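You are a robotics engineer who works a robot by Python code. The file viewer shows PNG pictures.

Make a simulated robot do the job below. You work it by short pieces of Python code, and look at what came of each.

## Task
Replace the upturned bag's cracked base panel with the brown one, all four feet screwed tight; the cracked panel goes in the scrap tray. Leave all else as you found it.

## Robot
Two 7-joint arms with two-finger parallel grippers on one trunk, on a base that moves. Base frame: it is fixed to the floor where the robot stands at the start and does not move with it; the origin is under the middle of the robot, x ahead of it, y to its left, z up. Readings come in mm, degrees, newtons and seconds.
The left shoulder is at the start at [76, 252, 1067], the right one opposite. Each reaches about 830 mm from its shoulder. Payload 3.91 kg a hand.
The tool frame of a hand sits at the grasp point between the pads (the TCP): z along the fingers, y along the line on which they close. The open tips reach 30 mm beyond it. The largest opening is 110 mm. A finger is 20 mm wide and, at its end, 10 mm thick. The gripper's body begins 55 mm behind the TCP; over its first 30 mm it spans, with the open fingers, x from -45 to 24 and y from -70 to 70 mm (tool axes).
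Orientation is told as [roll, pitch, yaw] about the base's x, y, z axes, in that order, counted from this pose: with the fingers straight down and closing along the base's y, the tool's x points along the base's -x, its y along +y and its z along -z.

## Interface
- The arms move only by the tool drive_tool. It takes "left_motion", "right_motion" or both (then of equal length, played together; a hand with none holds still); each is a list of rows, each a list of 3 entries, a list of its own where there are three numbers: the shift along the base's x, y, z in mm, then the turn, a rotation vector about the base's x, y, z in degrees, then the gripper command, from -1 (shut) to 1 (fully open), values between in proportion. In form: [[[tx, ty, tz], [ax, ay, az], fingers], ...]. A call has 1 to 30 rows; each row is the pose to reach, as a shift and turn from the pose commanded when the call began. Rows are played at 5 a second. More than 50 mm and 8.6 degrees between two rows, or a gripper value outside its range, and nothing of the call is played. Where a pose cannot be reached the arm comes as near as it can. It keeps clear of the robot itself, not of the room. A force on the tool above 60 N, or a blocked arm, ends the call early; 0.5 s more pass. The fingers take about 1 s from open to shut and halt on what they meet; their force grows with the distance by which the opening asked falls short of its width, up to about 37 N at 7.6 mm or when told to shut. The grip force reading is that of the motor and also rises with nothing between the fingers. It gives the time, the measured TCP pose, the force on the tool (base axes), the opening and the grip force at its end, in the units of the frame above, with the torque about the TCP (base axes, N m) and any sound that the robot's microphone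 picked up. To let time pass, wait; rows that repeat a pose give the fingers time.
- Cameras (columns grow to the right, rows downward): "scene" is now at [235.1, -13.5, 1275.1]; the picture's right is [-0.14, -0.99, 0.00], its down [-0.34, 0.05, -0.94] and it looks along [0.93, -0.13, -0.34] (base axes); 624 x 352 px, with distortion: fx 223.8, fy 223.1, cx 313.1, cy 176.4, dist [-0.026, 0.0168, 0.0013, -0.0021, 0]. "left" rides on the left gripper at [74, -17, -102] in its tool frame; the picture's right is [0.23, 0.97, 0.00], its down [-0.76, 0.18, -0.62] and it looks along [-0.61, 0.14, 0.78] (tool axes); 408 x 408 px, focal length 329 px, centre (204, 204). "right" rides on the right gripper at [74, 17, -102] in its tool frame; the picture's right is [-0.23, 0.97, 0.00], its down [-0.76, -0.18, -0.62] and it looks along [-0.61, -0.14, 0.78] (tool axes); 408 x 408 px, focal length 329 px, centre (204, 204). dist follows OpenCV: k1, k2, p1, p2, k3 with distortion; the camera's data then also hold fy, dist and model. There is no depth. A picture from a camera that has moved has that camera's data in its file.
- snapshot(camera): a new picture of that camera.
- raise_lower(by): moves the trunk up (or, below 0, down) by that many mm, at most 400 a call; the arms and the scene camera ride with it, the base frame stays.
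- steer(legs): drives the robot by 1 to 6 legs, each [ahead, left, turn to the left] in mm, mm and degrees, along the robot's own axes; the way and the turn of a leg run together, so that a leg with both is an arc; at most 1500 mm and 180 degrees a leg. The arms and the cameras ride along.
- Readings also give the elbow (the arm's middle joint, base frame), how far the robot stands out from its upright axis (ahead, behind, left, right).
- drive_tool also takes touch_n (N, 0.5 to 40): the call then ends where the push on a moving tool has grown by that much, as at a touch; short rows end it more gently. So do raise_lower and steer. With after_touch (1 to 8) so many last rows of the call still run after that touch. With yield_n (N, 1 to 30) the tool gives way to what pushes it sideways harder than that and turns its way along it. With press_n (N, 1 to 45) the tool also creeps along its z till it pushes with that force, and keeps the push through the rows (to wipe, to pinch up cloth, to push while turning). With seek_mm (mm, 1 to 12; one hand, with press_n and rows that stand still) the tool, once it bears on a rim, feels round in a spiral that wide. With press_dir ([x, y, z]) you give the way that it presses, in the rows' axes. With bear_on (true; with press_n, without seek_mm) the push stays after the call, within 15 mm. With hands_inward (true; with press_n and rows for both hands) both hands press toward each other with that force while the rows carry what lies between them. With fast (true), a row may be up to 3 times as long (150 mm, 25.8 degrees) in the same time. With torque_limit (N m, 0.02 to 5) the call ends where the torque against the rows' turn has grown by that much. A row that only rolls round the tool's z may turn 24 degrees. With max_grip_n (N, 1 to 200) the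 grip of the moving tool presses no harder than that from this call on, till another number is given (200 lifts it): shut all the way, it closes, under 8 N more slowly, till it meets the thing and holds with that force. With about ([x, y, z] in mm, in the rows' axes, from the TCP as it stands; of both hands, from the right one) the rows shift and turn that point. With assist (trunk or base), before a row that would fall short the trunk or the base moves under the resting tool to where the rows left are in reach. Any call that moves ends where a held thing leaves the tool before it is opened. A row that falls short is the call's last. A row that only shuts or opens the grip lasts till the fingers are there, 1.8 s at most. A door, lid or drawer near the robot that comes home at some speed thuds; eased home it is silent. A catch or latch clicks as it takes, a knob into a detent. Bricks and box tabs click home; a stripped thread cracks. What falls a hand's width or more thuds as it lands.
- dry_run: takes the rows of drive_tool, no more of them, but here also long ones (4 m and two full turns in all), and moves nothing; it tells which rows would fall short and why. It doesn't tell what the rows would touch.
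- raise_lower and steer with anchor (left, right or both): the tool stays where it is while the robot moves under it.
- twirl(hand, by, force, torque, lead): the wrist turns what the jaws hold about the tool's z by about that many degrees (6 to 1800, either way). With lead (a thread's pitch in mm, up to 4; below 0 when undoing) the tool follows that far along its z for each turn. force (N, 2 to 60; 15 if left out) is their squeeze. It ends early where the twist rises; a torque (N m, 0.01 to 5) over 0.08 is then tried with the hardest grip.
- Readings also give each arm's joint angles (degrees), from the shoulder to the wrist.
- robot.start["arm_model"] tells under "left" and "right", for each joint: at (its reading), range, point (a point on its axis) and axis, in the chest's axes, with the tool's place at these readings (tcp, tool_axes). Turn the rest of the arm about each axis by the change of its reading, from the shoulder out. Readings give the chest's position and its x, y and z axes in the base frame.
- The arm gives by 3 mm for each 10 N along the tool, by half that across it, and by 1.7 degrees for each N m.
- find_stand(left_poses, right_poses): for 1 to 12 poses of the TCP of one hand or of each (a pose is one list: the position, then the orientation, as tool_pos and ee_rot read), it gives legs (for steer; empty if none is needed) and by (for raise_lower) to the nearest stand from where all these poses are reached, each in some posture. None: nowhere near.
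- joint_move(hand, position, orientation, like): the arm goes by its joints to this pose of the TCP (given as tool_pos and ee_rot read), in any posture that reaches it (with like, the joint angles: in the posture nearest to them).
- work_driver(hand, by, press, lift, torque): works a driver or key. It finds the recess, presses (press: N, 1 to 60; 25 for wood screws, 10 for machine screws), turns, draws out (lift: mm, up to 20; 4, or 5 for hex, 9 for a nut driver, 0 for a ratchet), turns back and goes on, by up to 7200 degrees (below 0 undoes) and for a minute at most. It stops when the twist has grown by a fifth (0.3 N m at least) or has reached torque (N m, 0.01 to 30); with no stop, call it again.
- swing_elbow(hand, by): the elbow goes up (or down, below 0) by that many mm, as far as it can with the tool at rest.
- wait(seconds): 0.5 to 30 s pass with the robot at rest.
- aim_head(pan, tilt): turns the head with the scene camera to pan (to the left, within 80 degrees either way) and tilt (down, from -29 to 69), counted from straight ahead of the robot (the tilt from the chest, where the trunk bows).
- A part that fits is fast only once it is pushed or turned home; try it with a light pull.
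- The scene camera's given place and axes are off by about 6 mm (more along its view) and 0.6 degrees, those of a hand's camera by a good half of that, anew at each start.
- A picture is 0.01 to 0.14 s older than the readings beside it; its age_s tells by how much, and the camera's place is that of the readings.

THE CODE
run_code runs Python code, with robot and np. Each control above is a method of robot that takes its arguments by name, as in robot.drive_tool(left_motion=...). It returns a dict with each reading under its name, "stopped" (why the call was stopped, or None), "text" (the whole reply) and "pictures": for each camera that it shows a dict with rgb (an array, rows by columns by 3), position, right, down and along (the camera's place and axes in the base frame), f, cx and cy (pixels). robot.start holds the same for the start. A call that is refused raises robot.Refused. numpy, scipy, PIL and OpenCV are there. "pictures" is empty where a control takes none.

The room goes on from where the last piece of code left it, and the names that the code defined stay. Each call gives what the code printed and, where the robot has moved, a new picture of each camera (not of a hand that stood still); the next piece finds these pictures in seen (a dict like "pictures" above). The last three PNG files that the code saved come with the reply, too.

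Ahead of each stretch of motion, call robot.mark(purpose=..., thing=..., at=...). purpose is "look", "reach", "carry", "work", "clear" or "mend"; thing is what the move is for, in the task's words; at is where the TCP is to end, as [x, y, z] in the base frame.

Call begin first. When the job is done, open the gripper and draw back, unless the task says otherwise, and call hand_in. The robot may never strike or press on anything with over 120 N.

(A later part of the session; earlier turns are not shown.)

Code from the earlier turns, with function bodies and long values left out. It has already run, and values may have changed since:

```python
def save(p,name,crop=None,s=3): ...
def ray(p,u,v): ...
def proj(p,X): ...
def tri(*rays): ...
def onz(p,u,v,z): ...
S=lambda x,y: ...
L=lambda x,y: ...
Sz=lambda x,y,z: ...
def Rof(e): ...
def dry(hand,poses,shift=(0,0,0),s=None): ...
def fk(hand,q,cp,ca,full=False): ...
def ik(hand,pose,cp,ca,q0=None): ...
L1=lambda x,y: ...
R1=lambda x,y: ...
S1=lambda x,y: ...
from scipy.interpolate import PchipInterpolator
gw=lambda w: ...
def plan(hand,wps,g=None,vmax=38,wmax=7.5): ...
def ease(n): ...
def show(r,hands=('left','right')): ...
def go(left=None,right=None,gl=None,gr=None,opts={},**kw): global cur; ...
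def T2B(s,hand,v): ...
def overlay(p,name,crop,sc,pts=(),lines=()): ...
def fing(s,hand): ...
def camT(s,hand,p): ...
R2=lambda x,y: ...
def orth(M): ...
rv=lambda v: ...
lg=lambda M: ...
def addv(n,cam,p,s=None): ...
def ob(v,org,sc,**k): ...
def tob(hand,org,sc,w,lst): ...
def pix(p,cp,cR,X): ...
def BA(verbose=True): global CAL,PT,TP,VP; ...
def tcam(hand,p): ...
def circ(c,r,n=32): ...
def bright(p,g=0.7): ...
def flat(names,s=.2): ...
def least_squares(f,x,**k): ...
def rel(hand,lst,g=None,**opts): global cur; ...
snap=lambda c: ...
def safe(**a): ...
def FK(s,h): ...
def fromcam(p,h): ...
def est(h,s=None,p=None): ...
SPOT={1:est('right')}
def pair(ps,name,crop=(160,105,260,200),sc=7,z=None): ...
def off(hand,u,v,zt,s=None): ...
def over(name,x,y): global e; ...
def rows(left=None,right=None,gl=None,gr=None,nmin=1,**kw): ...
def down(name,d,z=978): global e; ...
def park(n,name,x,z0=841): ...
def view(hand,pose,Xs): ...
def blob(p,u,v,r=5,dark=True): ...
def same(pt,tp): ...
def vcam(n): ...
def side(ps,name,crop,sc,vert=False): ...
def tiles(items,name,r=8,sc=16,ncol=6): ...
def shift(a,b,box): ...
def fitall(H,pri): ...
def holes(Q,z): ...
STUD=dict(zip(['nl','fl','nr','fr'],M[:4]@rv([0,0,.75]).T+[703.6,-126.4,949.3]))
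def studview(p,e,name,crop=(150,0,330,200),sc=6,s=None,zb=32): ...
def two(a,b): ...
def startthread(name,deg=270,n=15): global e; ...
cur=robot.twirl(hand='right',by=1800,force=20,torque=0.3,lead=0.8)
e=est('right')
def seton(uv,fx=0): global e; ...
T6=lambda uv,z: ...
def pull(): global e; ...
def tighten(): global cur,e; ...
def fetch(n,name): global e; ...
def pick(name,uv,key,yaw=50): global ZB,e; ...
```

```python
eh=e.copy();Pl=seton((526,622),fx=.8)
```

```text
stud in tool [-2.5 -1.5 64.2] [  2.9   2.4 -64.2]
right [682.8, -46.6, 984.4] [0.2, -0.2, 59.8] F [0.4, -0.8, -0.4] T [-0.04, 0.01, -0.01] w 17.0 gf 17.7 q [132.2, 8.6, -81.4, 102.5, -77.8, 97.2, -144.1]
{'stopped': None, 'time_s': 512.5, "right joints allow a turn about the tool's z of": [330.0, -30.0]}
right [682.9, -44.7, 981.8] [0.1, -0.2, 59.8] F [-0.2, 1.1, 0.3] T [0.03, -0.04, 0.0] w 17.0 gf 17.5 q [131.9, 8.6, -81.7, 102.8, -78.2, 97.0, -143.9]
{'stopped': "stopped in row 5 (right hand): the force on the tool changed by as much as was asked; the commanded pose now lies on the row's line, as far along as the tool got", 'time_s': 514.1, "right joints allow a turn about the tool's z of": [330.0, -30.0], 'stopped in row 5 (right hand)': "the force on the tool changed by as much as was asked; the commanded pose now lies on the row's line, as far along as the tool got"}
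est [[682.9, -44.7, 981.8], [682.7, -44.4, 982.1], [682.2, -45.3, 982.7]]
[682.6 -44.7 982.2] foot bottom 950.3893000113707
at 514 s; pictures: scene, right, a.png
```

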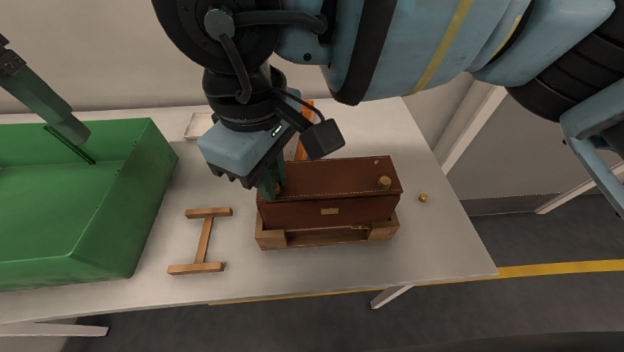

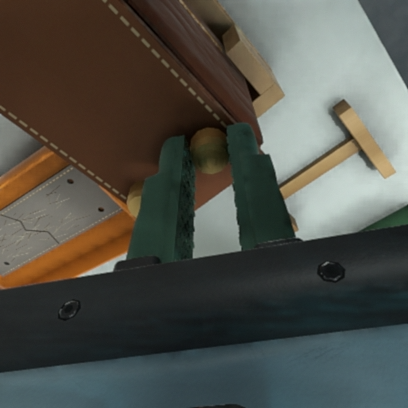

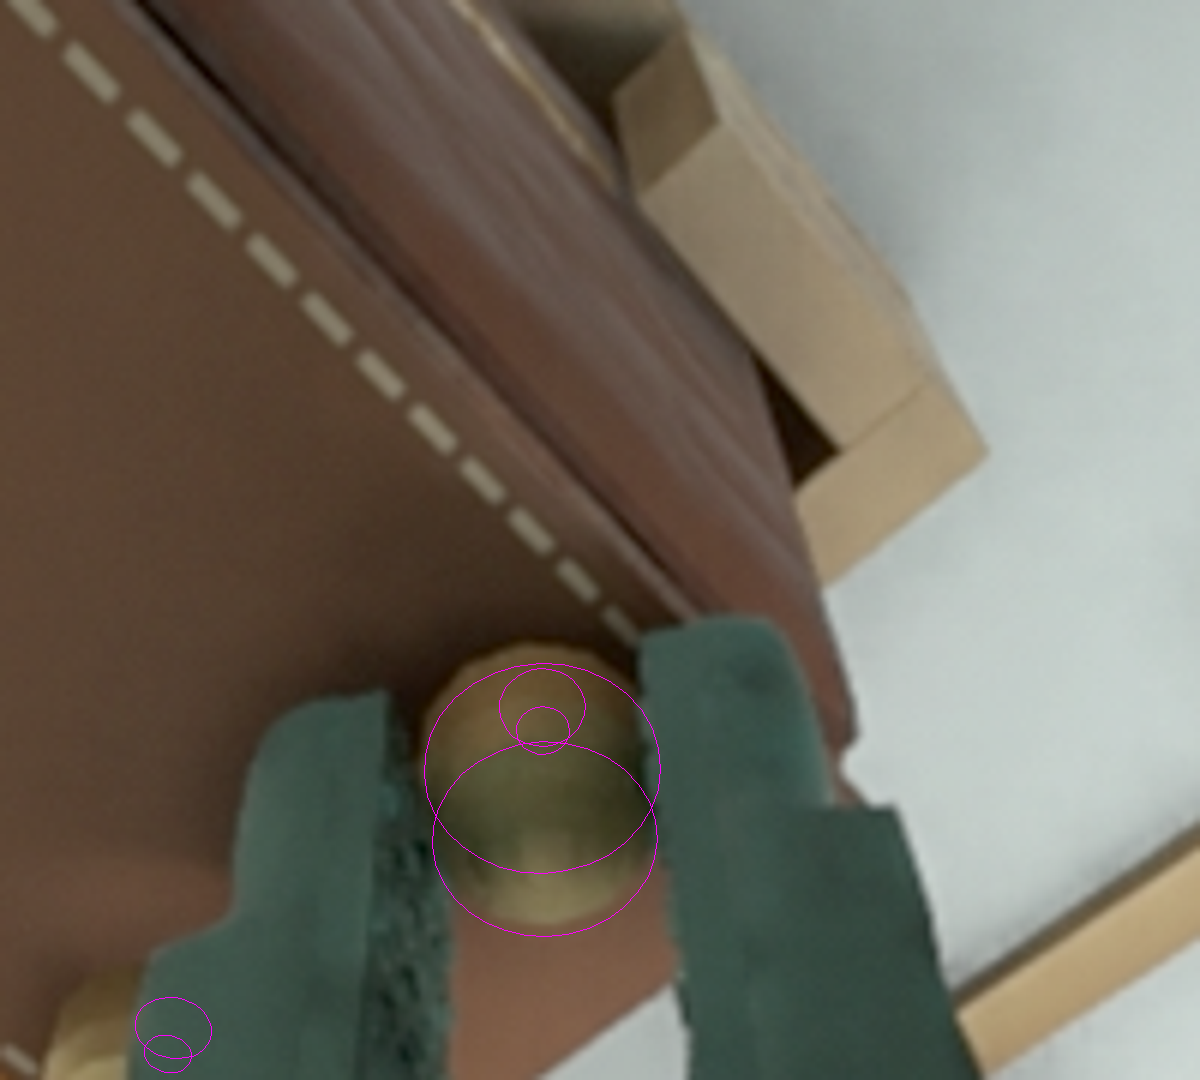

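```python
c=[T6((526,622),eh[2]-949.8)-T6((557,464),eh[2]-945.6)+T6(uv,e[2]-945.6) for uv in[(483,481),(531,531),(578,580)]];print(c)
assert min(np.linalg.norm(X[:2]-[.8,0]) for X in c)<1.5
r=startthread('near left foot');F=pull()
```

```text
[array([ 9.3, -5. , 32.4]), array([ 4.9, -2.5, 32.4]), array([ 0.5,  0. , 32.4])]
every row is in reach
right [682.0, -43.5, 981.2] [-0.1, -0.3, 149.7] F [-1.3, 1.0, 4.2] T [0.06, 0.02, 0.01] w 17.0 gf 17.9 q [150.0, 8.1, -100.4, 102.6, -63.5, 78.7, 119.9]
{'stopped': None, 'time_s': 517.7, "right joints allow a turn about the tool's z of": [60.0, -300.0]}
est [[682.0, -43.5, 981.2], [682.1, -43.4, 981.3], [682.1, -46.8, 980.3]]
[682.1 -44.3 981. ]
right [683.1, -45.5, 981.4] [0.2, -0.4, 149.8] F [-1.0, 0.7, -2.5] T [0.03, 0.07, -0.02] w 17.0 gf 18.0 q [150.0, 8.1, -100.3, 102.5, -63.4, 79.1, 119.5]
{'stopped': None, 'time_s': 518.5, "right joints allow a turn about the tool's z of": [60.0, -300.0]}
mean [-0.72, 0.81, -1.03]
est [[683.1, -45.5, 981.4], [682.4, -44.4, 981.8], [681.0, -45.7, 981.3]]
[682.2 -45.  981.6]
at 519 s; pictures: scene, right, a.png
```

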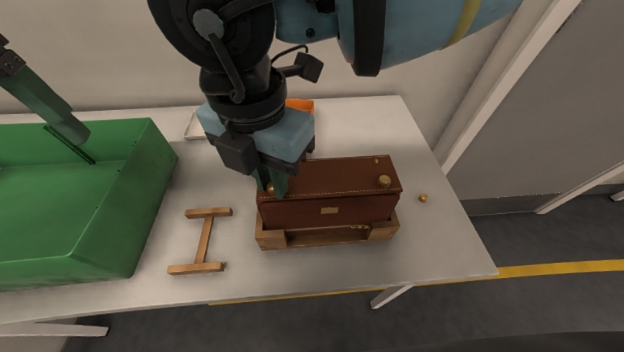

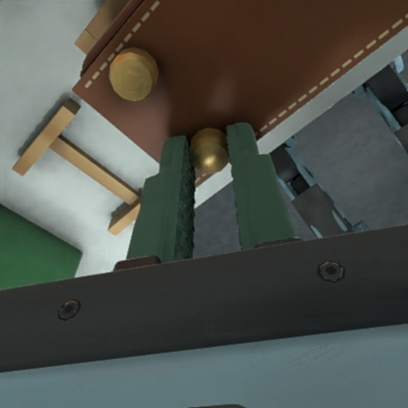

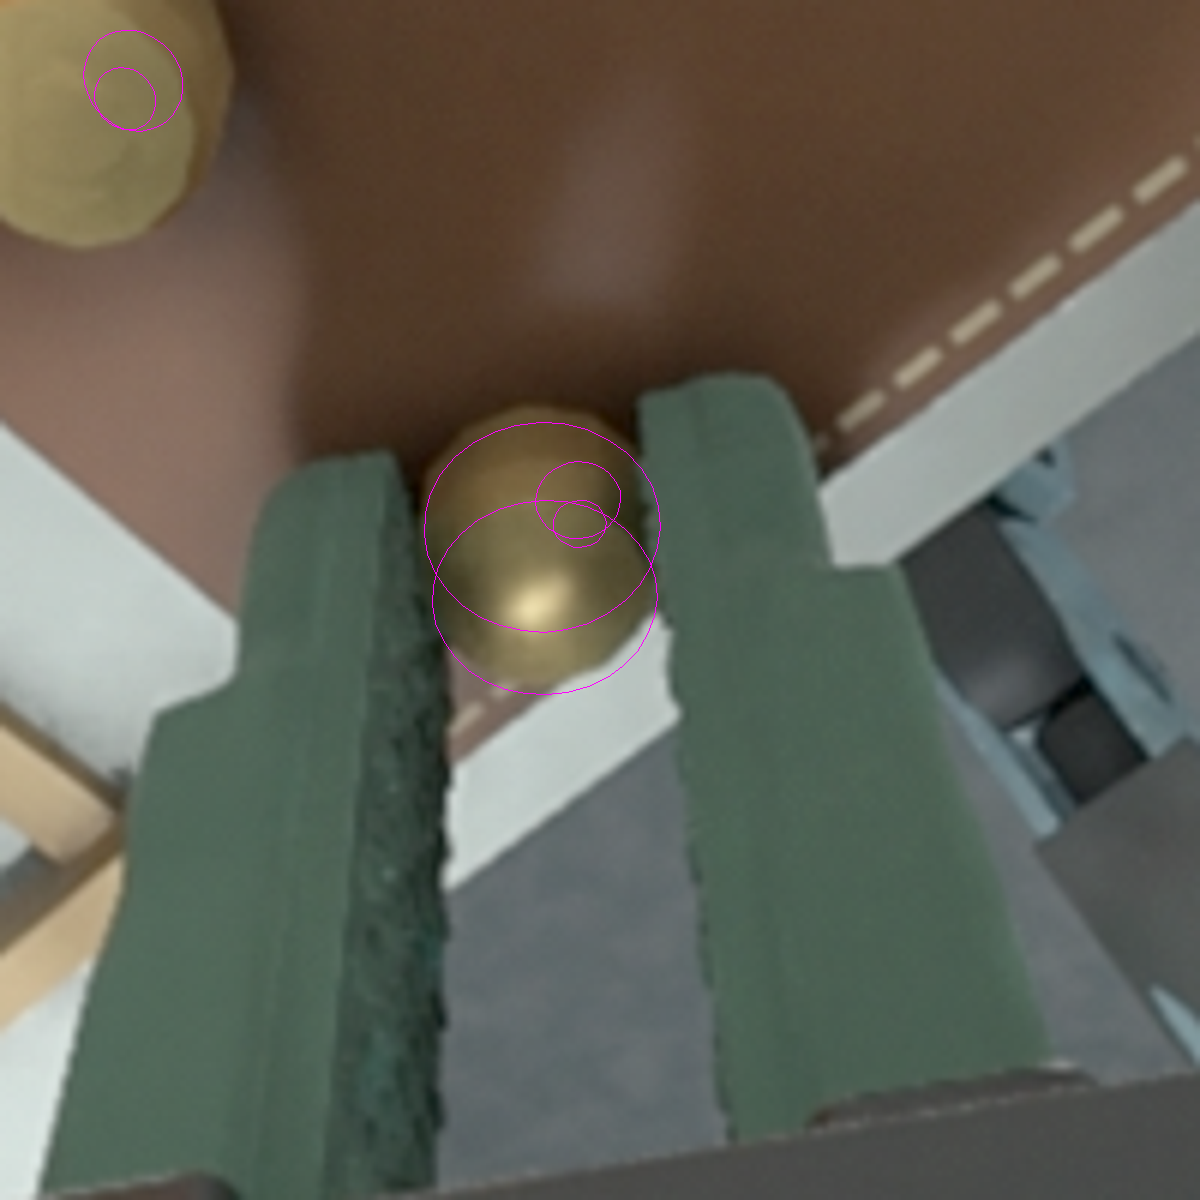

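```python
rel('right',[[(0,0,-1.0)]])
tighten()
```

```text
right [682.7, -45.5, 981.3] [0.1, -0.3, 149.8] F [-1.0, 0.0, 1.7] T [-0.01, 0.03, 0.01] w 17.0 gf 17.9 q [150.0, 8.1, -100.4, 102.5, -63.6, 79.0, 119.6]
{'stopped': None, 'time_s': 518.9, "right joints allow a turn about the tool's z of": [60.0, -300.0]}
right [683.6, -46.1, 975.8] [-0.4, -0.6, 108.8] F [-0.9, 0.0, 0.1] T [-0.02, 0.0, -0.04] w 27.9 gf 0.1 q [127.3, 8.3, -77.7, 103.6, -82.0, 100.7, 168.0]
{'stopped': None, 'time_s': 576.2, 'fingers rolled': 1480.0, 'strokes': 9}
right [682.7, -45.8, 977.5] [0.4, 1.0, -96.0] F [0.0, -0.6, 0.6] T [-0.01, -0.01, -0.02] w 27.8 gf 0.1 q [122.0, 6.8, -72.3, 103.8, -86.4, 106.3, 13.6]
{'stopped': 'it turns too hard, or the strokes slip, at about 0.25 N m', 'time_s': 596.5, 'fingers rolled': 193.0, 'strokes': 4}
total 1673.0
est [[682.7, -45.8, 977.5], [682.1, -43.6, 977.8], [682.0, -45.8, 977.0]]
[682.2 -44.7 977.5]
at 597 s; pictures: scene, right, a.png
```

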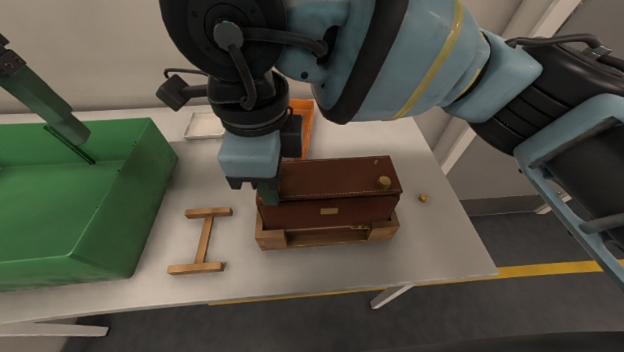

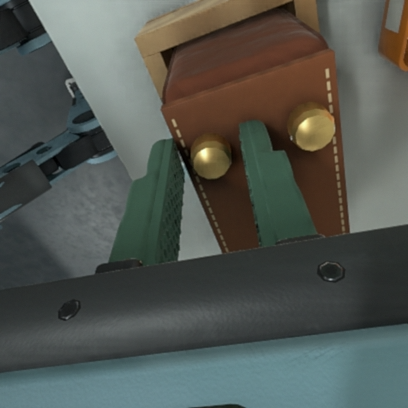

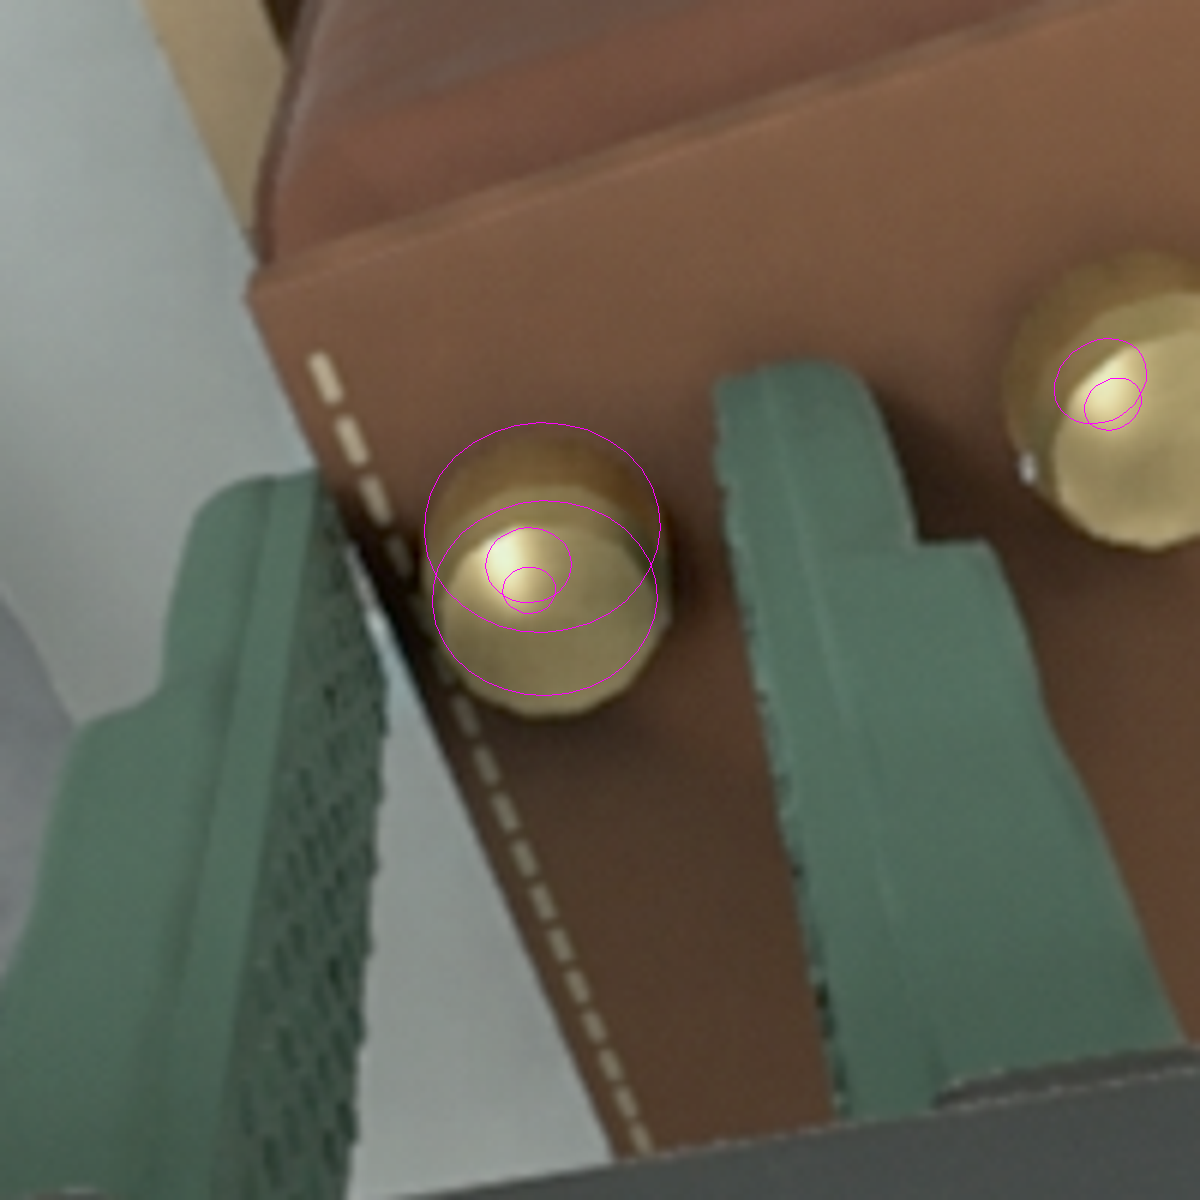

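```python
Pq=snap('right');sq=cur
save(bright(Pq),'b.png',(150,35,350,195),6)
```

```text
at 597 s; pictures: b.png
```

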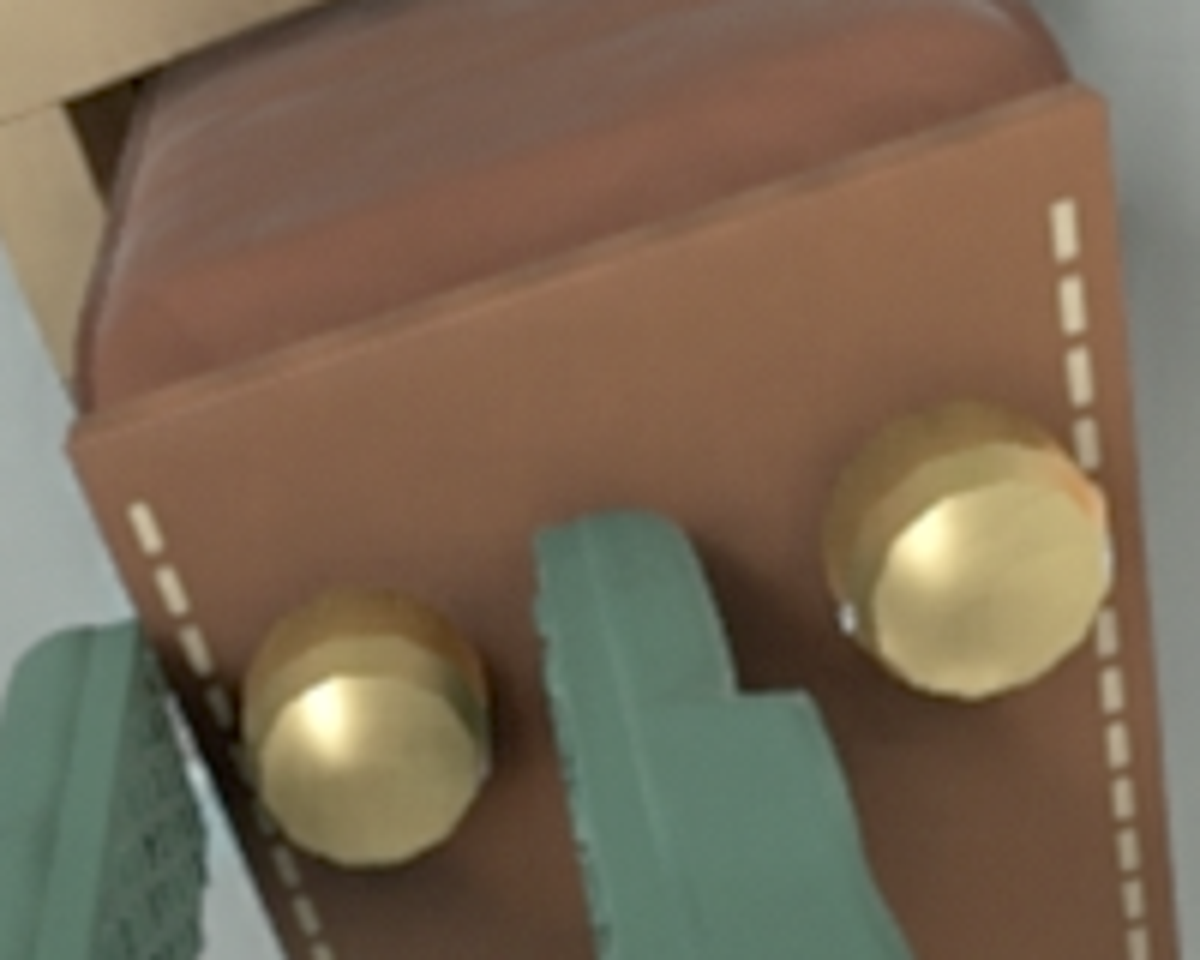

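```python
Rq=Rof(sq['right_ee_rot']);c=e+Rq@CAL['right'][0];Rc=Rq@CAL['right'][1]
pq=dict(Pq,position=c,right=Rc[:,0],down=Rc[:,1],along=Rc[:,2])
W=lambda x,y,z:onz(pq,150+x/6,35+y/6,z)
with np.printoptions(precision=2):
    A,B=W(66,450,945.6),W(1108,100,945.6);print(A,B,np.linalg.norm(A-B))
    ux=(B-A)/np.linalg.norm(B-A);uy=np.cross([0,0,1],ux)
    for n,uv,z in[('st n',(145,528),945.6),('st f',(1065,230),945.6),('nl top',(371,771),956),('fl top',(992,591),956)]:
        X=W(*uv,z)-A;print(n,round(X@ux,2),round(X@uy,2))
    L=[]
    for k in(14,58):
        X=A+ux*k*np.linalg.norm(A-B)/72-uy*25;L+=[circ(X,9),circ(X+[0,0,10.4],8.1)]
    overlay(bright(pq),'a.png',(150,35,350,195),6,lines=L)
```

```text
[668.57 -20.05 945.6 ] [740.38 -20.72 945.6 ] 71.81195207804012
st n 3.11 -7.21
st f 68.4 -7.28
nl top 14.06 -25.84
fl top 58.55 -25.98
at 597 s; pictures: a.png
```

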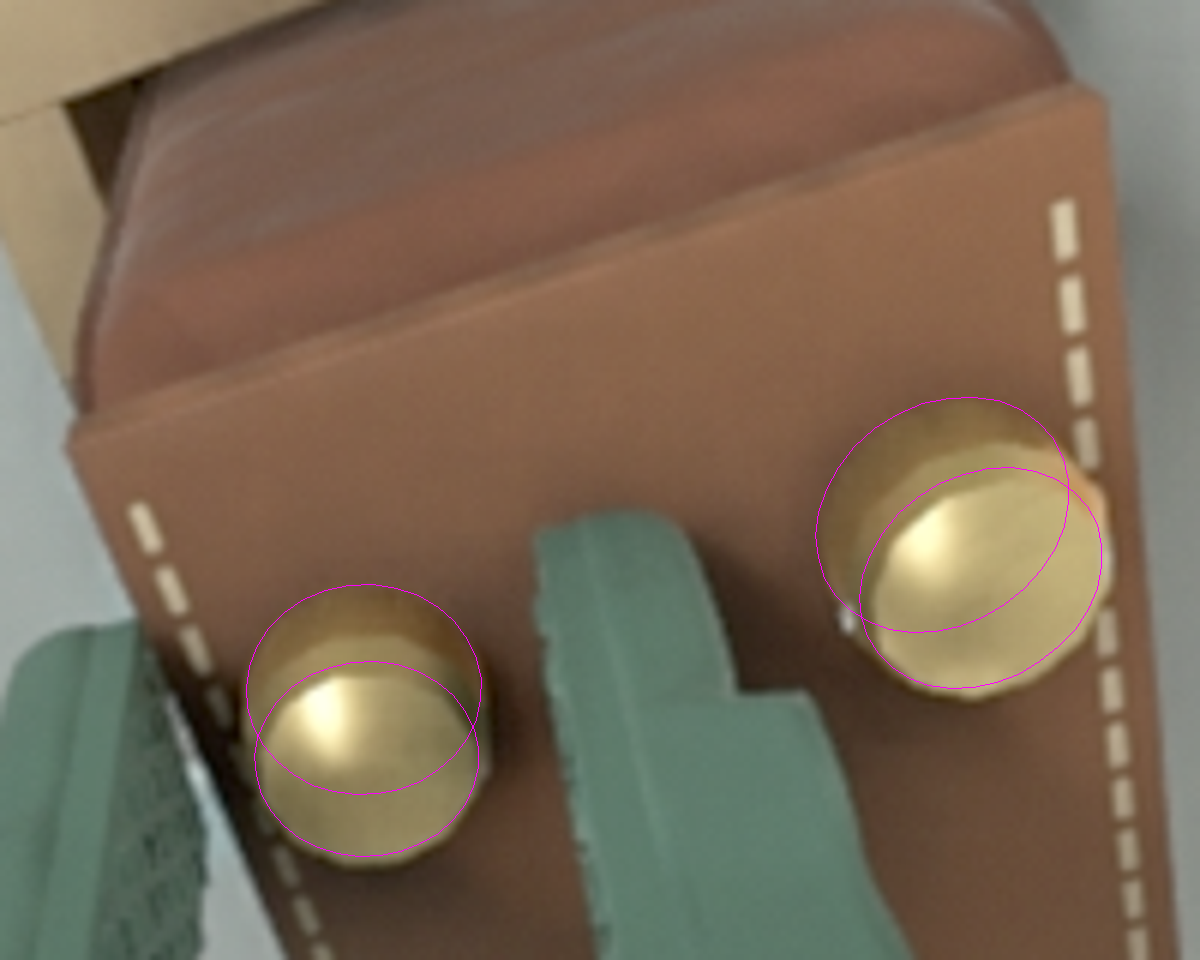

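```python
STUD['fr']=np.array([725,-206.6,949.3]);STUD['nr']=np.array([681,-206.2,949.3])
fetch(2,'far right foot')
```

```text
right [733.7, -344.7, 848.6] [0.6, 1.1, -0.1] F [0.7, -0.3, 0.2] T [-0.04, -0.03, 0.0] w 30.1 gf 0.1 q [115.8, 57.7, -87.6, 117.8, -93.1, 89.2, -119.6]
{'stopped': None, 'time_s': 600.6, "right joints allow a turn about the tool's z of": [290.0, -50.0]}
est [[733.7, -344.7, 848.6], [734.3, -342.6, 848.2], [734.3, -345.4, 848.4]]
[ 734.1 -343.8  848.4]
at 601 s; pictures: scene, right, b.png
```

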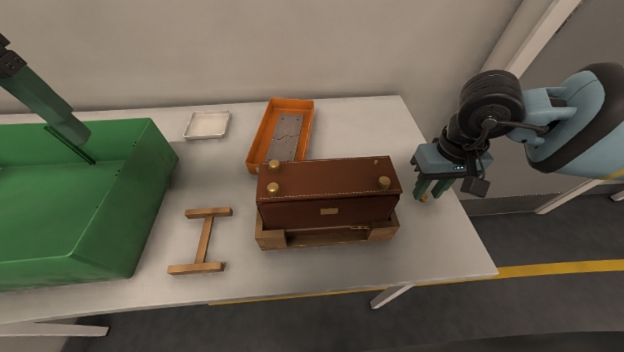

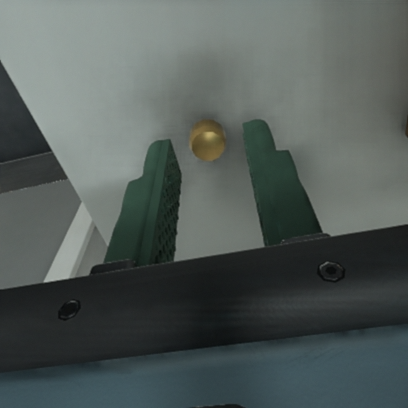

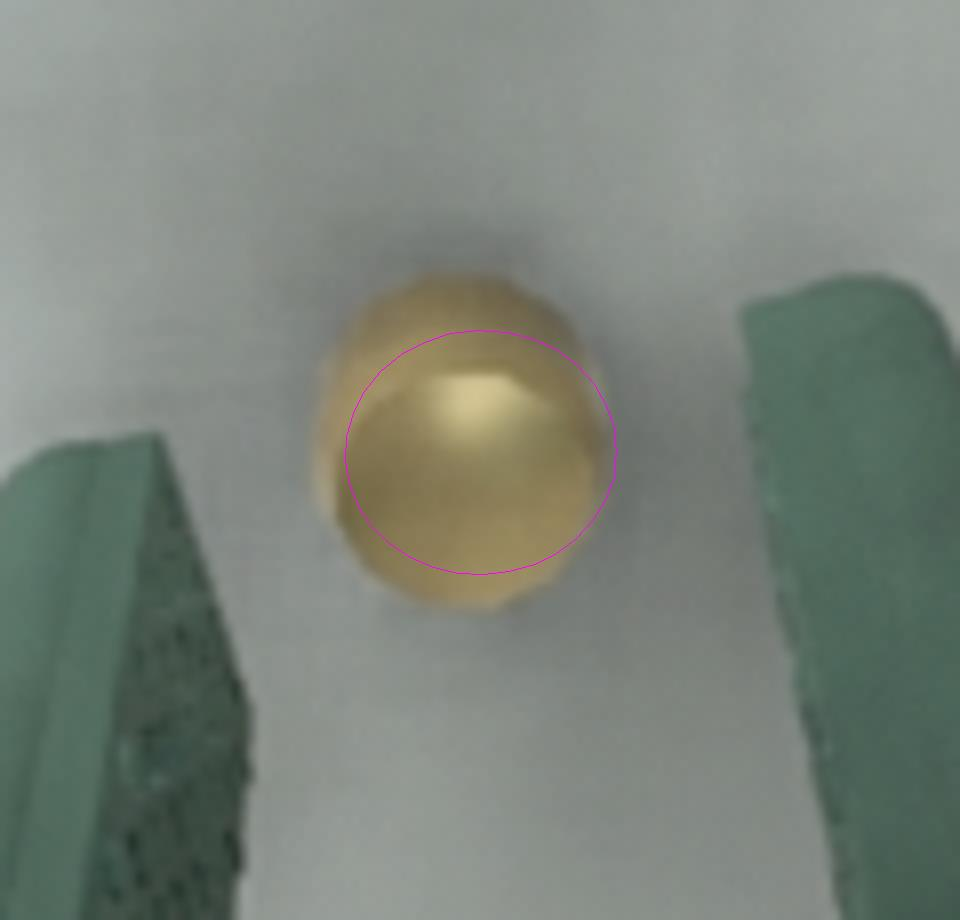

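```python
def pick(name,uv,key,yaw=50):
    global e,ZB
    d=off('right',150+uv[0]/8,85+uv[1]/8,e[2]-810.2)*.8;print(d);h=832.7-e[2];tn=-np.array(cur['right_ee_rot'])
    rel('right',[[(d[0],d[1],h*k),tn] for k in(.25,.7,1)])
    assert np.linalg.norm(cur['right_wrist_force'])<3
    rel('right',[[(0,0,0)]],g=-1,max_grip_n=20)
    e=est('right');ZB=e[2]-800;print('zb',ZB);pair([snap('right')],'c.png',z=[ZB-10.2])
    assert 15.5<cur['right_grip_width']<18.5
    X=STUD[key];p=cur['right_tool_pos']
    robot.mark(purpose='carry',thing=name,at=[X[0],X[1],982])
    safe(right=[[p[0],p[1],900,0,0,0],[p[0],-332,1000,0,0,yaw*.25],[X[0],X[1]-35,1028,0,0,yaw*.9],[X[0],X[1],1014,0,0,yaw]],gr=-1)
    e=est('right');print(e);p=snap('right');studview(p,e,'a.png',(120,20,320,200),zb=ZB);save(bright(p),'b.png',(120,20,320,200),6);return p
Ph=pick('far right foot',(466,490),'fr',50)
```

```text
[  1.   -0.7 -30.6]
right [735.3, -344.4, 832.4] [-0.1, -0.1, 0.2] F [0.3, 0.3, -0.6] T [-0.01, -0.01, -0.01] w 30.1 gf 0.1 q [114.0, 57.7, -88.5, 118.0, -96.3, 87.4, -119.6]
{'stopped': None, 'time_s': 601.5, "right joints allow a turn about the tool's z of": [290.0, -50.0]}
right [735.3, -344.3, 832.5] [-0.1, -0.2, 0.2] F [-0.2, 0.5, 1.1] T [-0.01, 0.02, 0.02] w 17.0 gf 17.3 q [114.0, 57.7, -88.5, 118.1, -96.3, 87.3, -119.6]
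{'stopped': None, 'time_s': 602.5, "right joints allow a turn about the tool's z of": [290.0, -50.0]}
est [[735.3, -344.3, 832.5], [735.3, -342.8, 831.5], [735.4, -345.0, 831.3]]
zb 31.680133890321713
right [726.1, -206.4, 1014.0] [0.3, -0.1, 49.9] F [0.6, 0.1, -1.4] T [0.0, -0.01, 0.0] w 17.0 gf 17.7 q [133.3, 34.2, -79.0, 110.6, -74.6, 102.5, -150.7]
{'stopped': None, 'time_s': 605.4, "right joints allow a turn about the tool's z of": [330.0, -20.0]}
est [[726.1, -206.4, 1014.0], [726.0, -205.1, 1013.9], [726.1, -207.1, 1014.0]]
[ 726.  -205.9 1013.9]
at 605 s; pictures: scene, right, c.png, a.png, b.png
```

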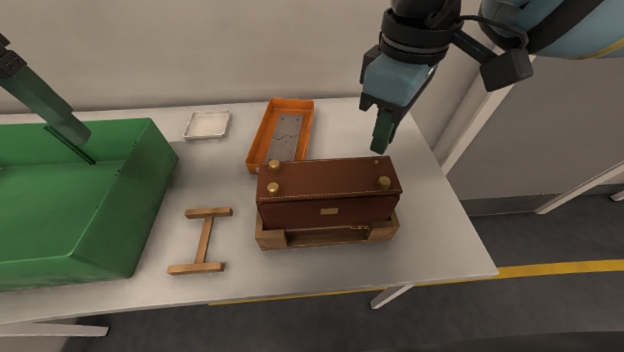

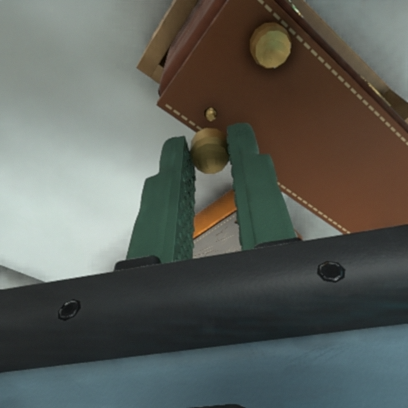

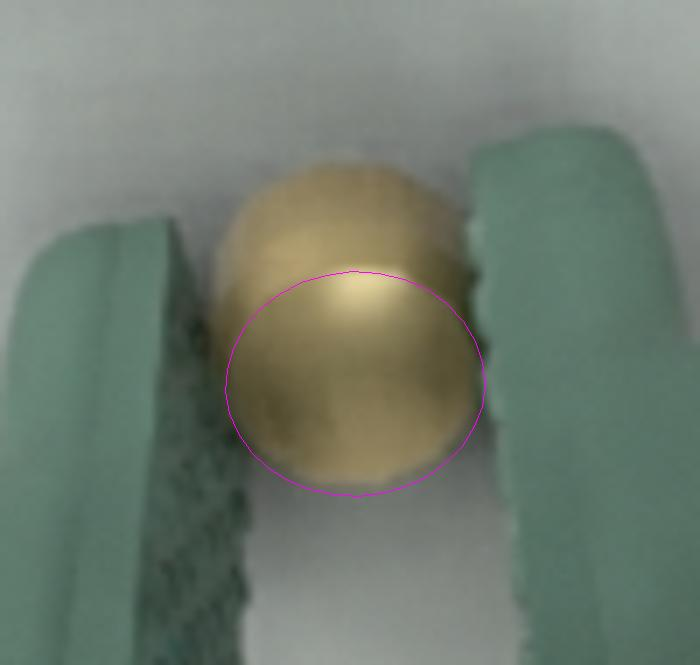

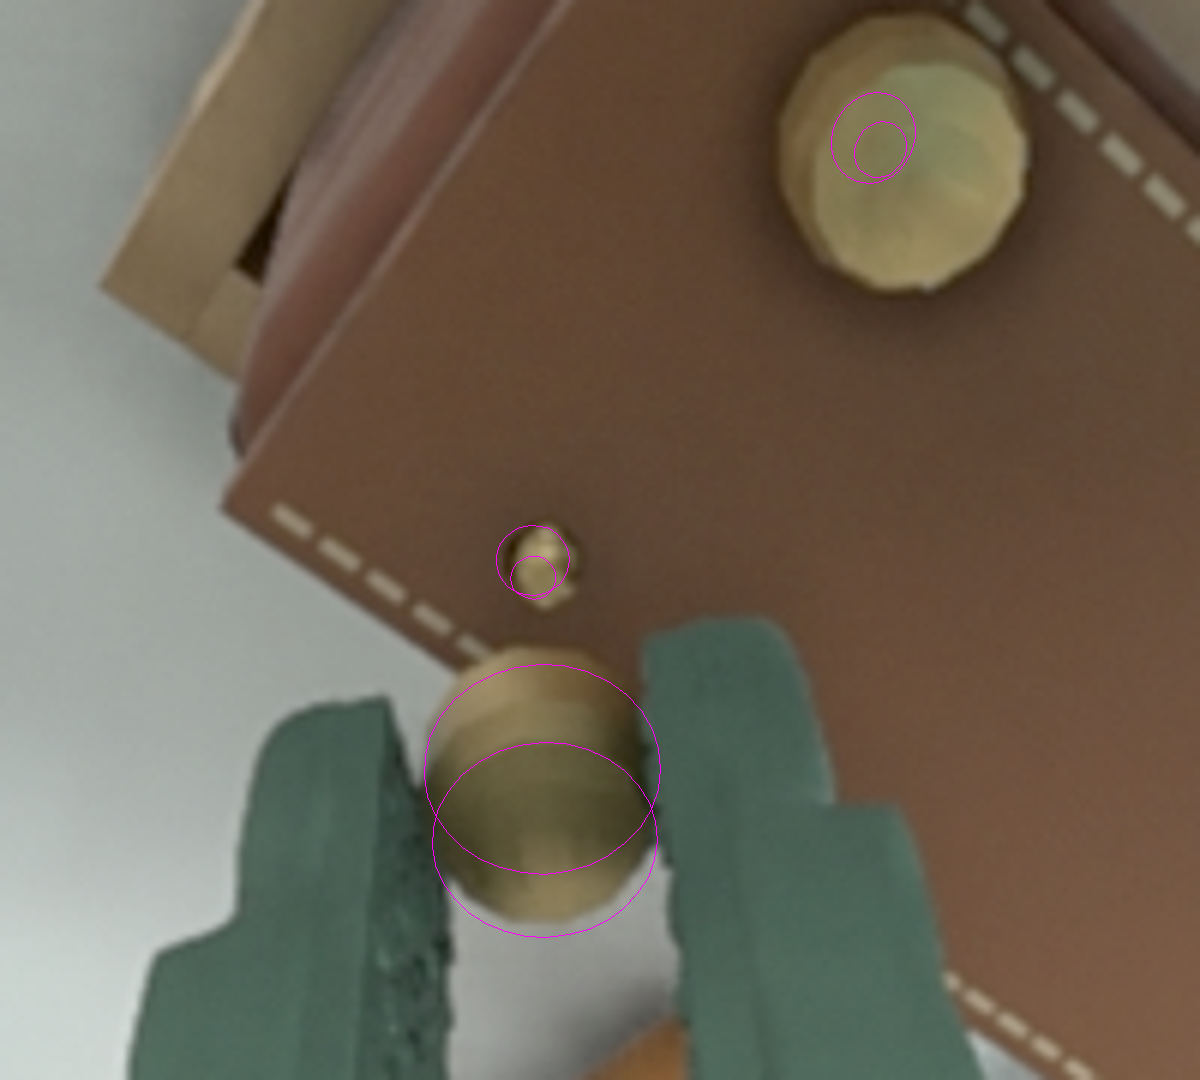

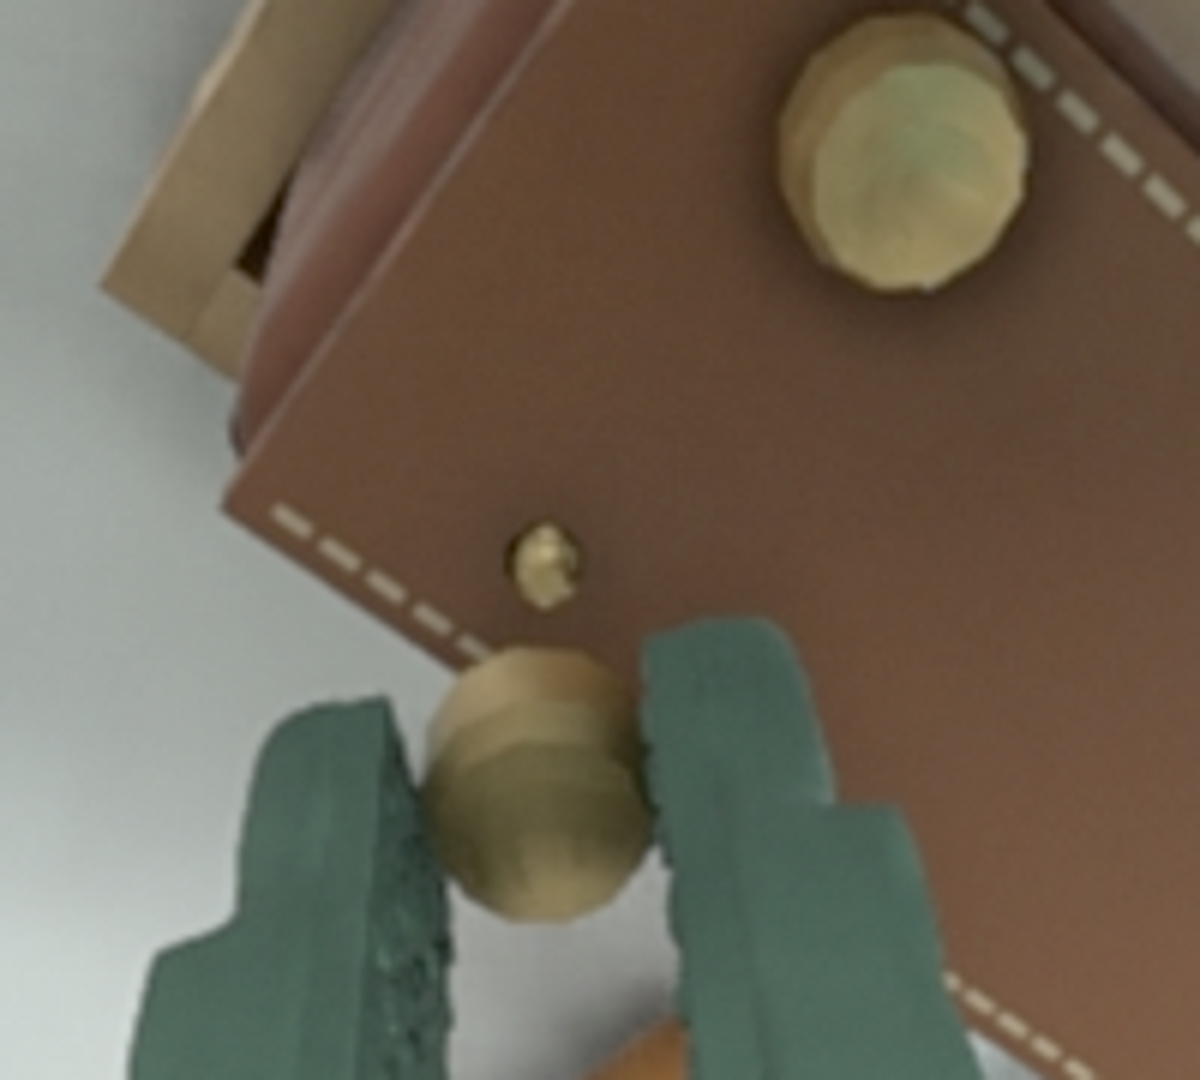

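```python
eh=e.copy();sh=cur;Pl=seton((548,587),fx=.8);el=e.copy();sl=cur
```

```text
stud in tool [ 0.3  1.2 64.1] [ -0.8   1.4 -64.1]
right [725.2, -204.9, 985.0] [0.3, -0.1, 49.9] F [-0.8, -0.6, 0.1] T [-0.01, -0.02, 0.04] w 17.0 gf 18.4 q [130.3, 34.9, -80.4, 112.8, -77.9, 100.3, -150.0]
{'stopped': None, 'time_s': 606.6, "right joints allow a turn about the tool's z of": [330.0, -20.0]}
right [725.6, -204.0, 981.8] [0.2, -0.1, 49.9] F [0.2, 0.1, 0.2] T [-0.02, -0.02, 0.0] w 17.0 gf 17.3 q [130.0, 34.9, -80.5, 113.0, -78.2, 100.1, -150.0]
{'stopped': "stopped in row 4 (right hand): the force on the tool changed by as much as was asked; the commanded pose now lies on the row's line, as far along as the tool got", 'time_s': 607.8, "right joints allow a turn about the tool's z of": [330.0, -20.0], 'stopped in row 4 (right hand)': "the force on the tool changed by as much as was asked; the commanded pose now lies on the row's line, as far along as the tool got"}
est [[725.6, -204.0, 981.8], [725.1, -204.4, 981.8], [725.2, -205.1, 982.0]]
[ 725.3 -204.5  981.9] foot bottom 950.200611294445
at 608 s; pictures: scene, right, a.png
```

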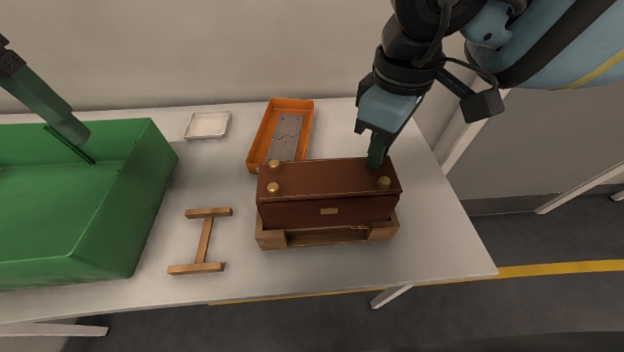

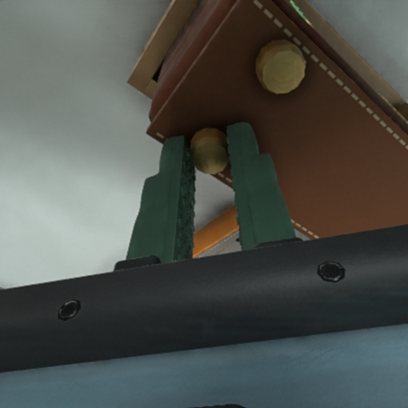

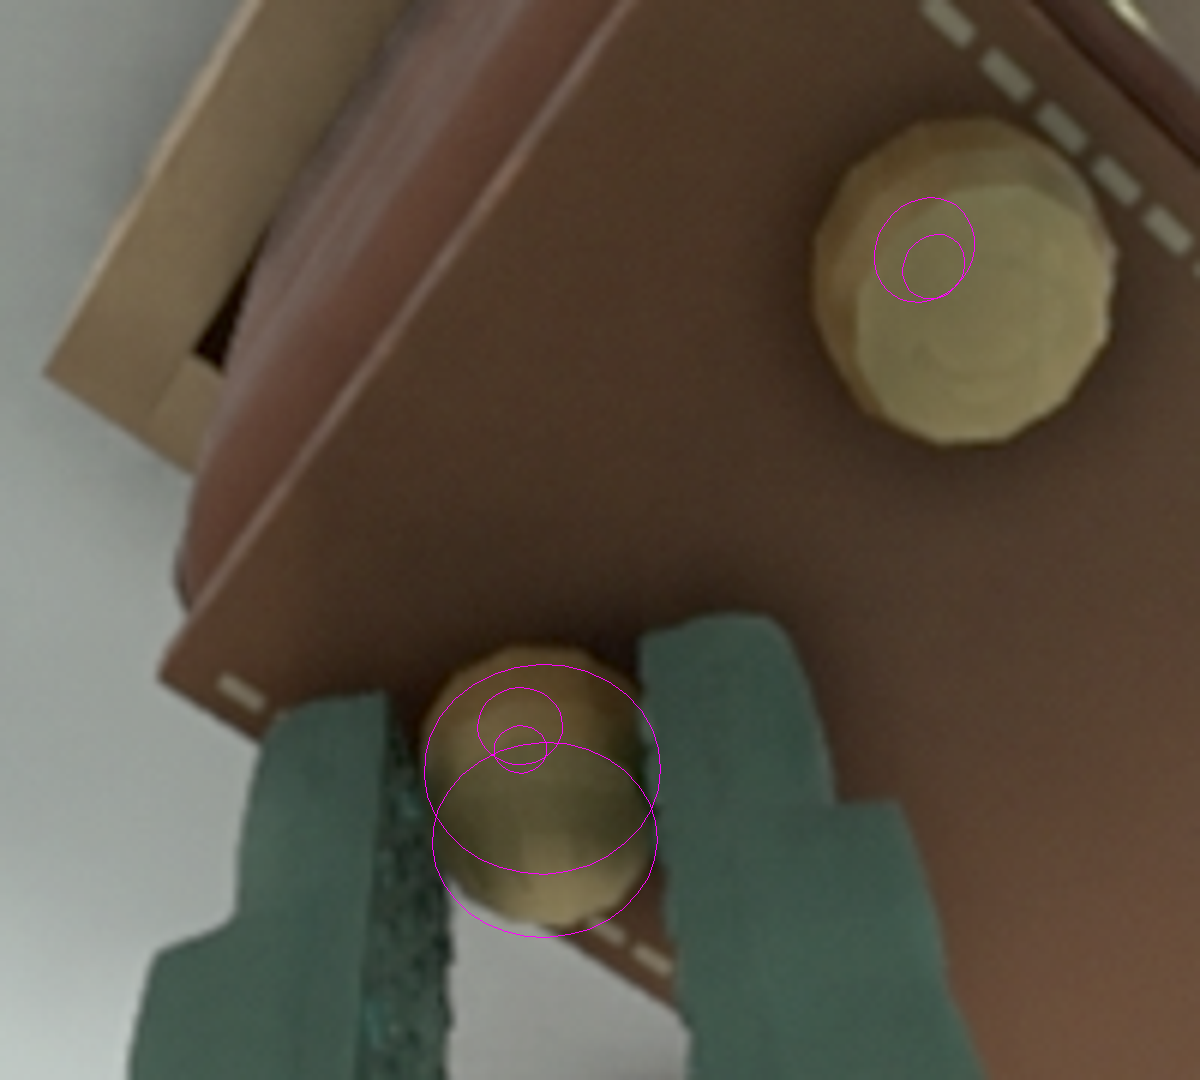

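```python
X=T6((548,587),eh[2]-949.8)-T6((291,520),eh[2]-945.6)+T6((241,692),e[2]-945.6);print('stud now',X)
assert np.linalg.norm(X[:2]-[.8,0])<1.5
r=startthread('far right foot');F=pull()
assert F<-.8
rel('right',[[(0,0,-.7)]])
tighten()
```

```text
stud now [-0.  -0.1 32.1]
every row is in reach
right [725.7, -205.3, 980.9] [0.1, -0.1, 139.8] F [-1.5, -0.3, 3.2] T [0.01, -0.01, 0.0] w 17.0 gf 17.6 q [139.8, 35.1, -92.2, 112.9, -73.5, 91.8, 118.1]
{'stopped': None, 'time_s': 611.6, "right joints allow a turn about the tool's z of": [60.0, -290.0]}
est [[725.7, -205.3, 980.9], [725.2, -203.3, 981.4], [723.9, -204.7, 981.9]]
[ 725.  -204.1  981.4]
right [725.6, -205.3, 981.0] [0.1, -0.1, 139.9] F [-0.3, 0.3, -2.8] T [0.03, -0.01, 0.0] w 17.0 gf 17.6 q [139.8, 35.2, -92.2, 113.0, -73.5, 91.8, 118.1]
{'stopped': None, 'time_s': 612.5, "right joints allow a turn about the tool's z of": [60.0, -290.0]}
mean [-0.01, 0.14, -2.42]
est [[725.6, -205.3, 981.0], [725.3, -203.6, 981.2], [723.9, -204.7, 982.0]]
[ 725.  -204.3  981.3]
right [725.7, -205.8, 981.0] [0.0, -0.1, 139.9] F [-0.6, 0.9, 0.0] T [0.03, -0.02, -0.03] w 17.0 gf 17.0 q [139.8, 35.3, -92.2, 113.0, -73.5, 91.8, 117.9]
{'stopped': None, 'time_s': 613.1, "right joints allow a turn about the tool's z of": [60.0, -290.0]}
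right [726.2, -206.0, 979.4] [0.1, -0.4, -135.8] F [-0.1, 0.0, -0.2] T [0.03, -0.03, -0.02] w 28.1 gf 0.0 q [113.4, 29.8, -60.9, 112.8, -87.2, 116.1, 37.7]
{'stopped': 'it turns too hard, or the strokes slip, at about 0.27 N m', 'time_s': 678.5, 'fingers rolled': 1393.0, 'strokes': 11}
total 1393.0
est [[726.2, -206.0, 979.4], [725.8, -204.7, 979.7], [727.8, -207.1, 979.1]]
[ 726.4 -205.7  979.4]
at 678 s; pictures: scene, right, a.png
```

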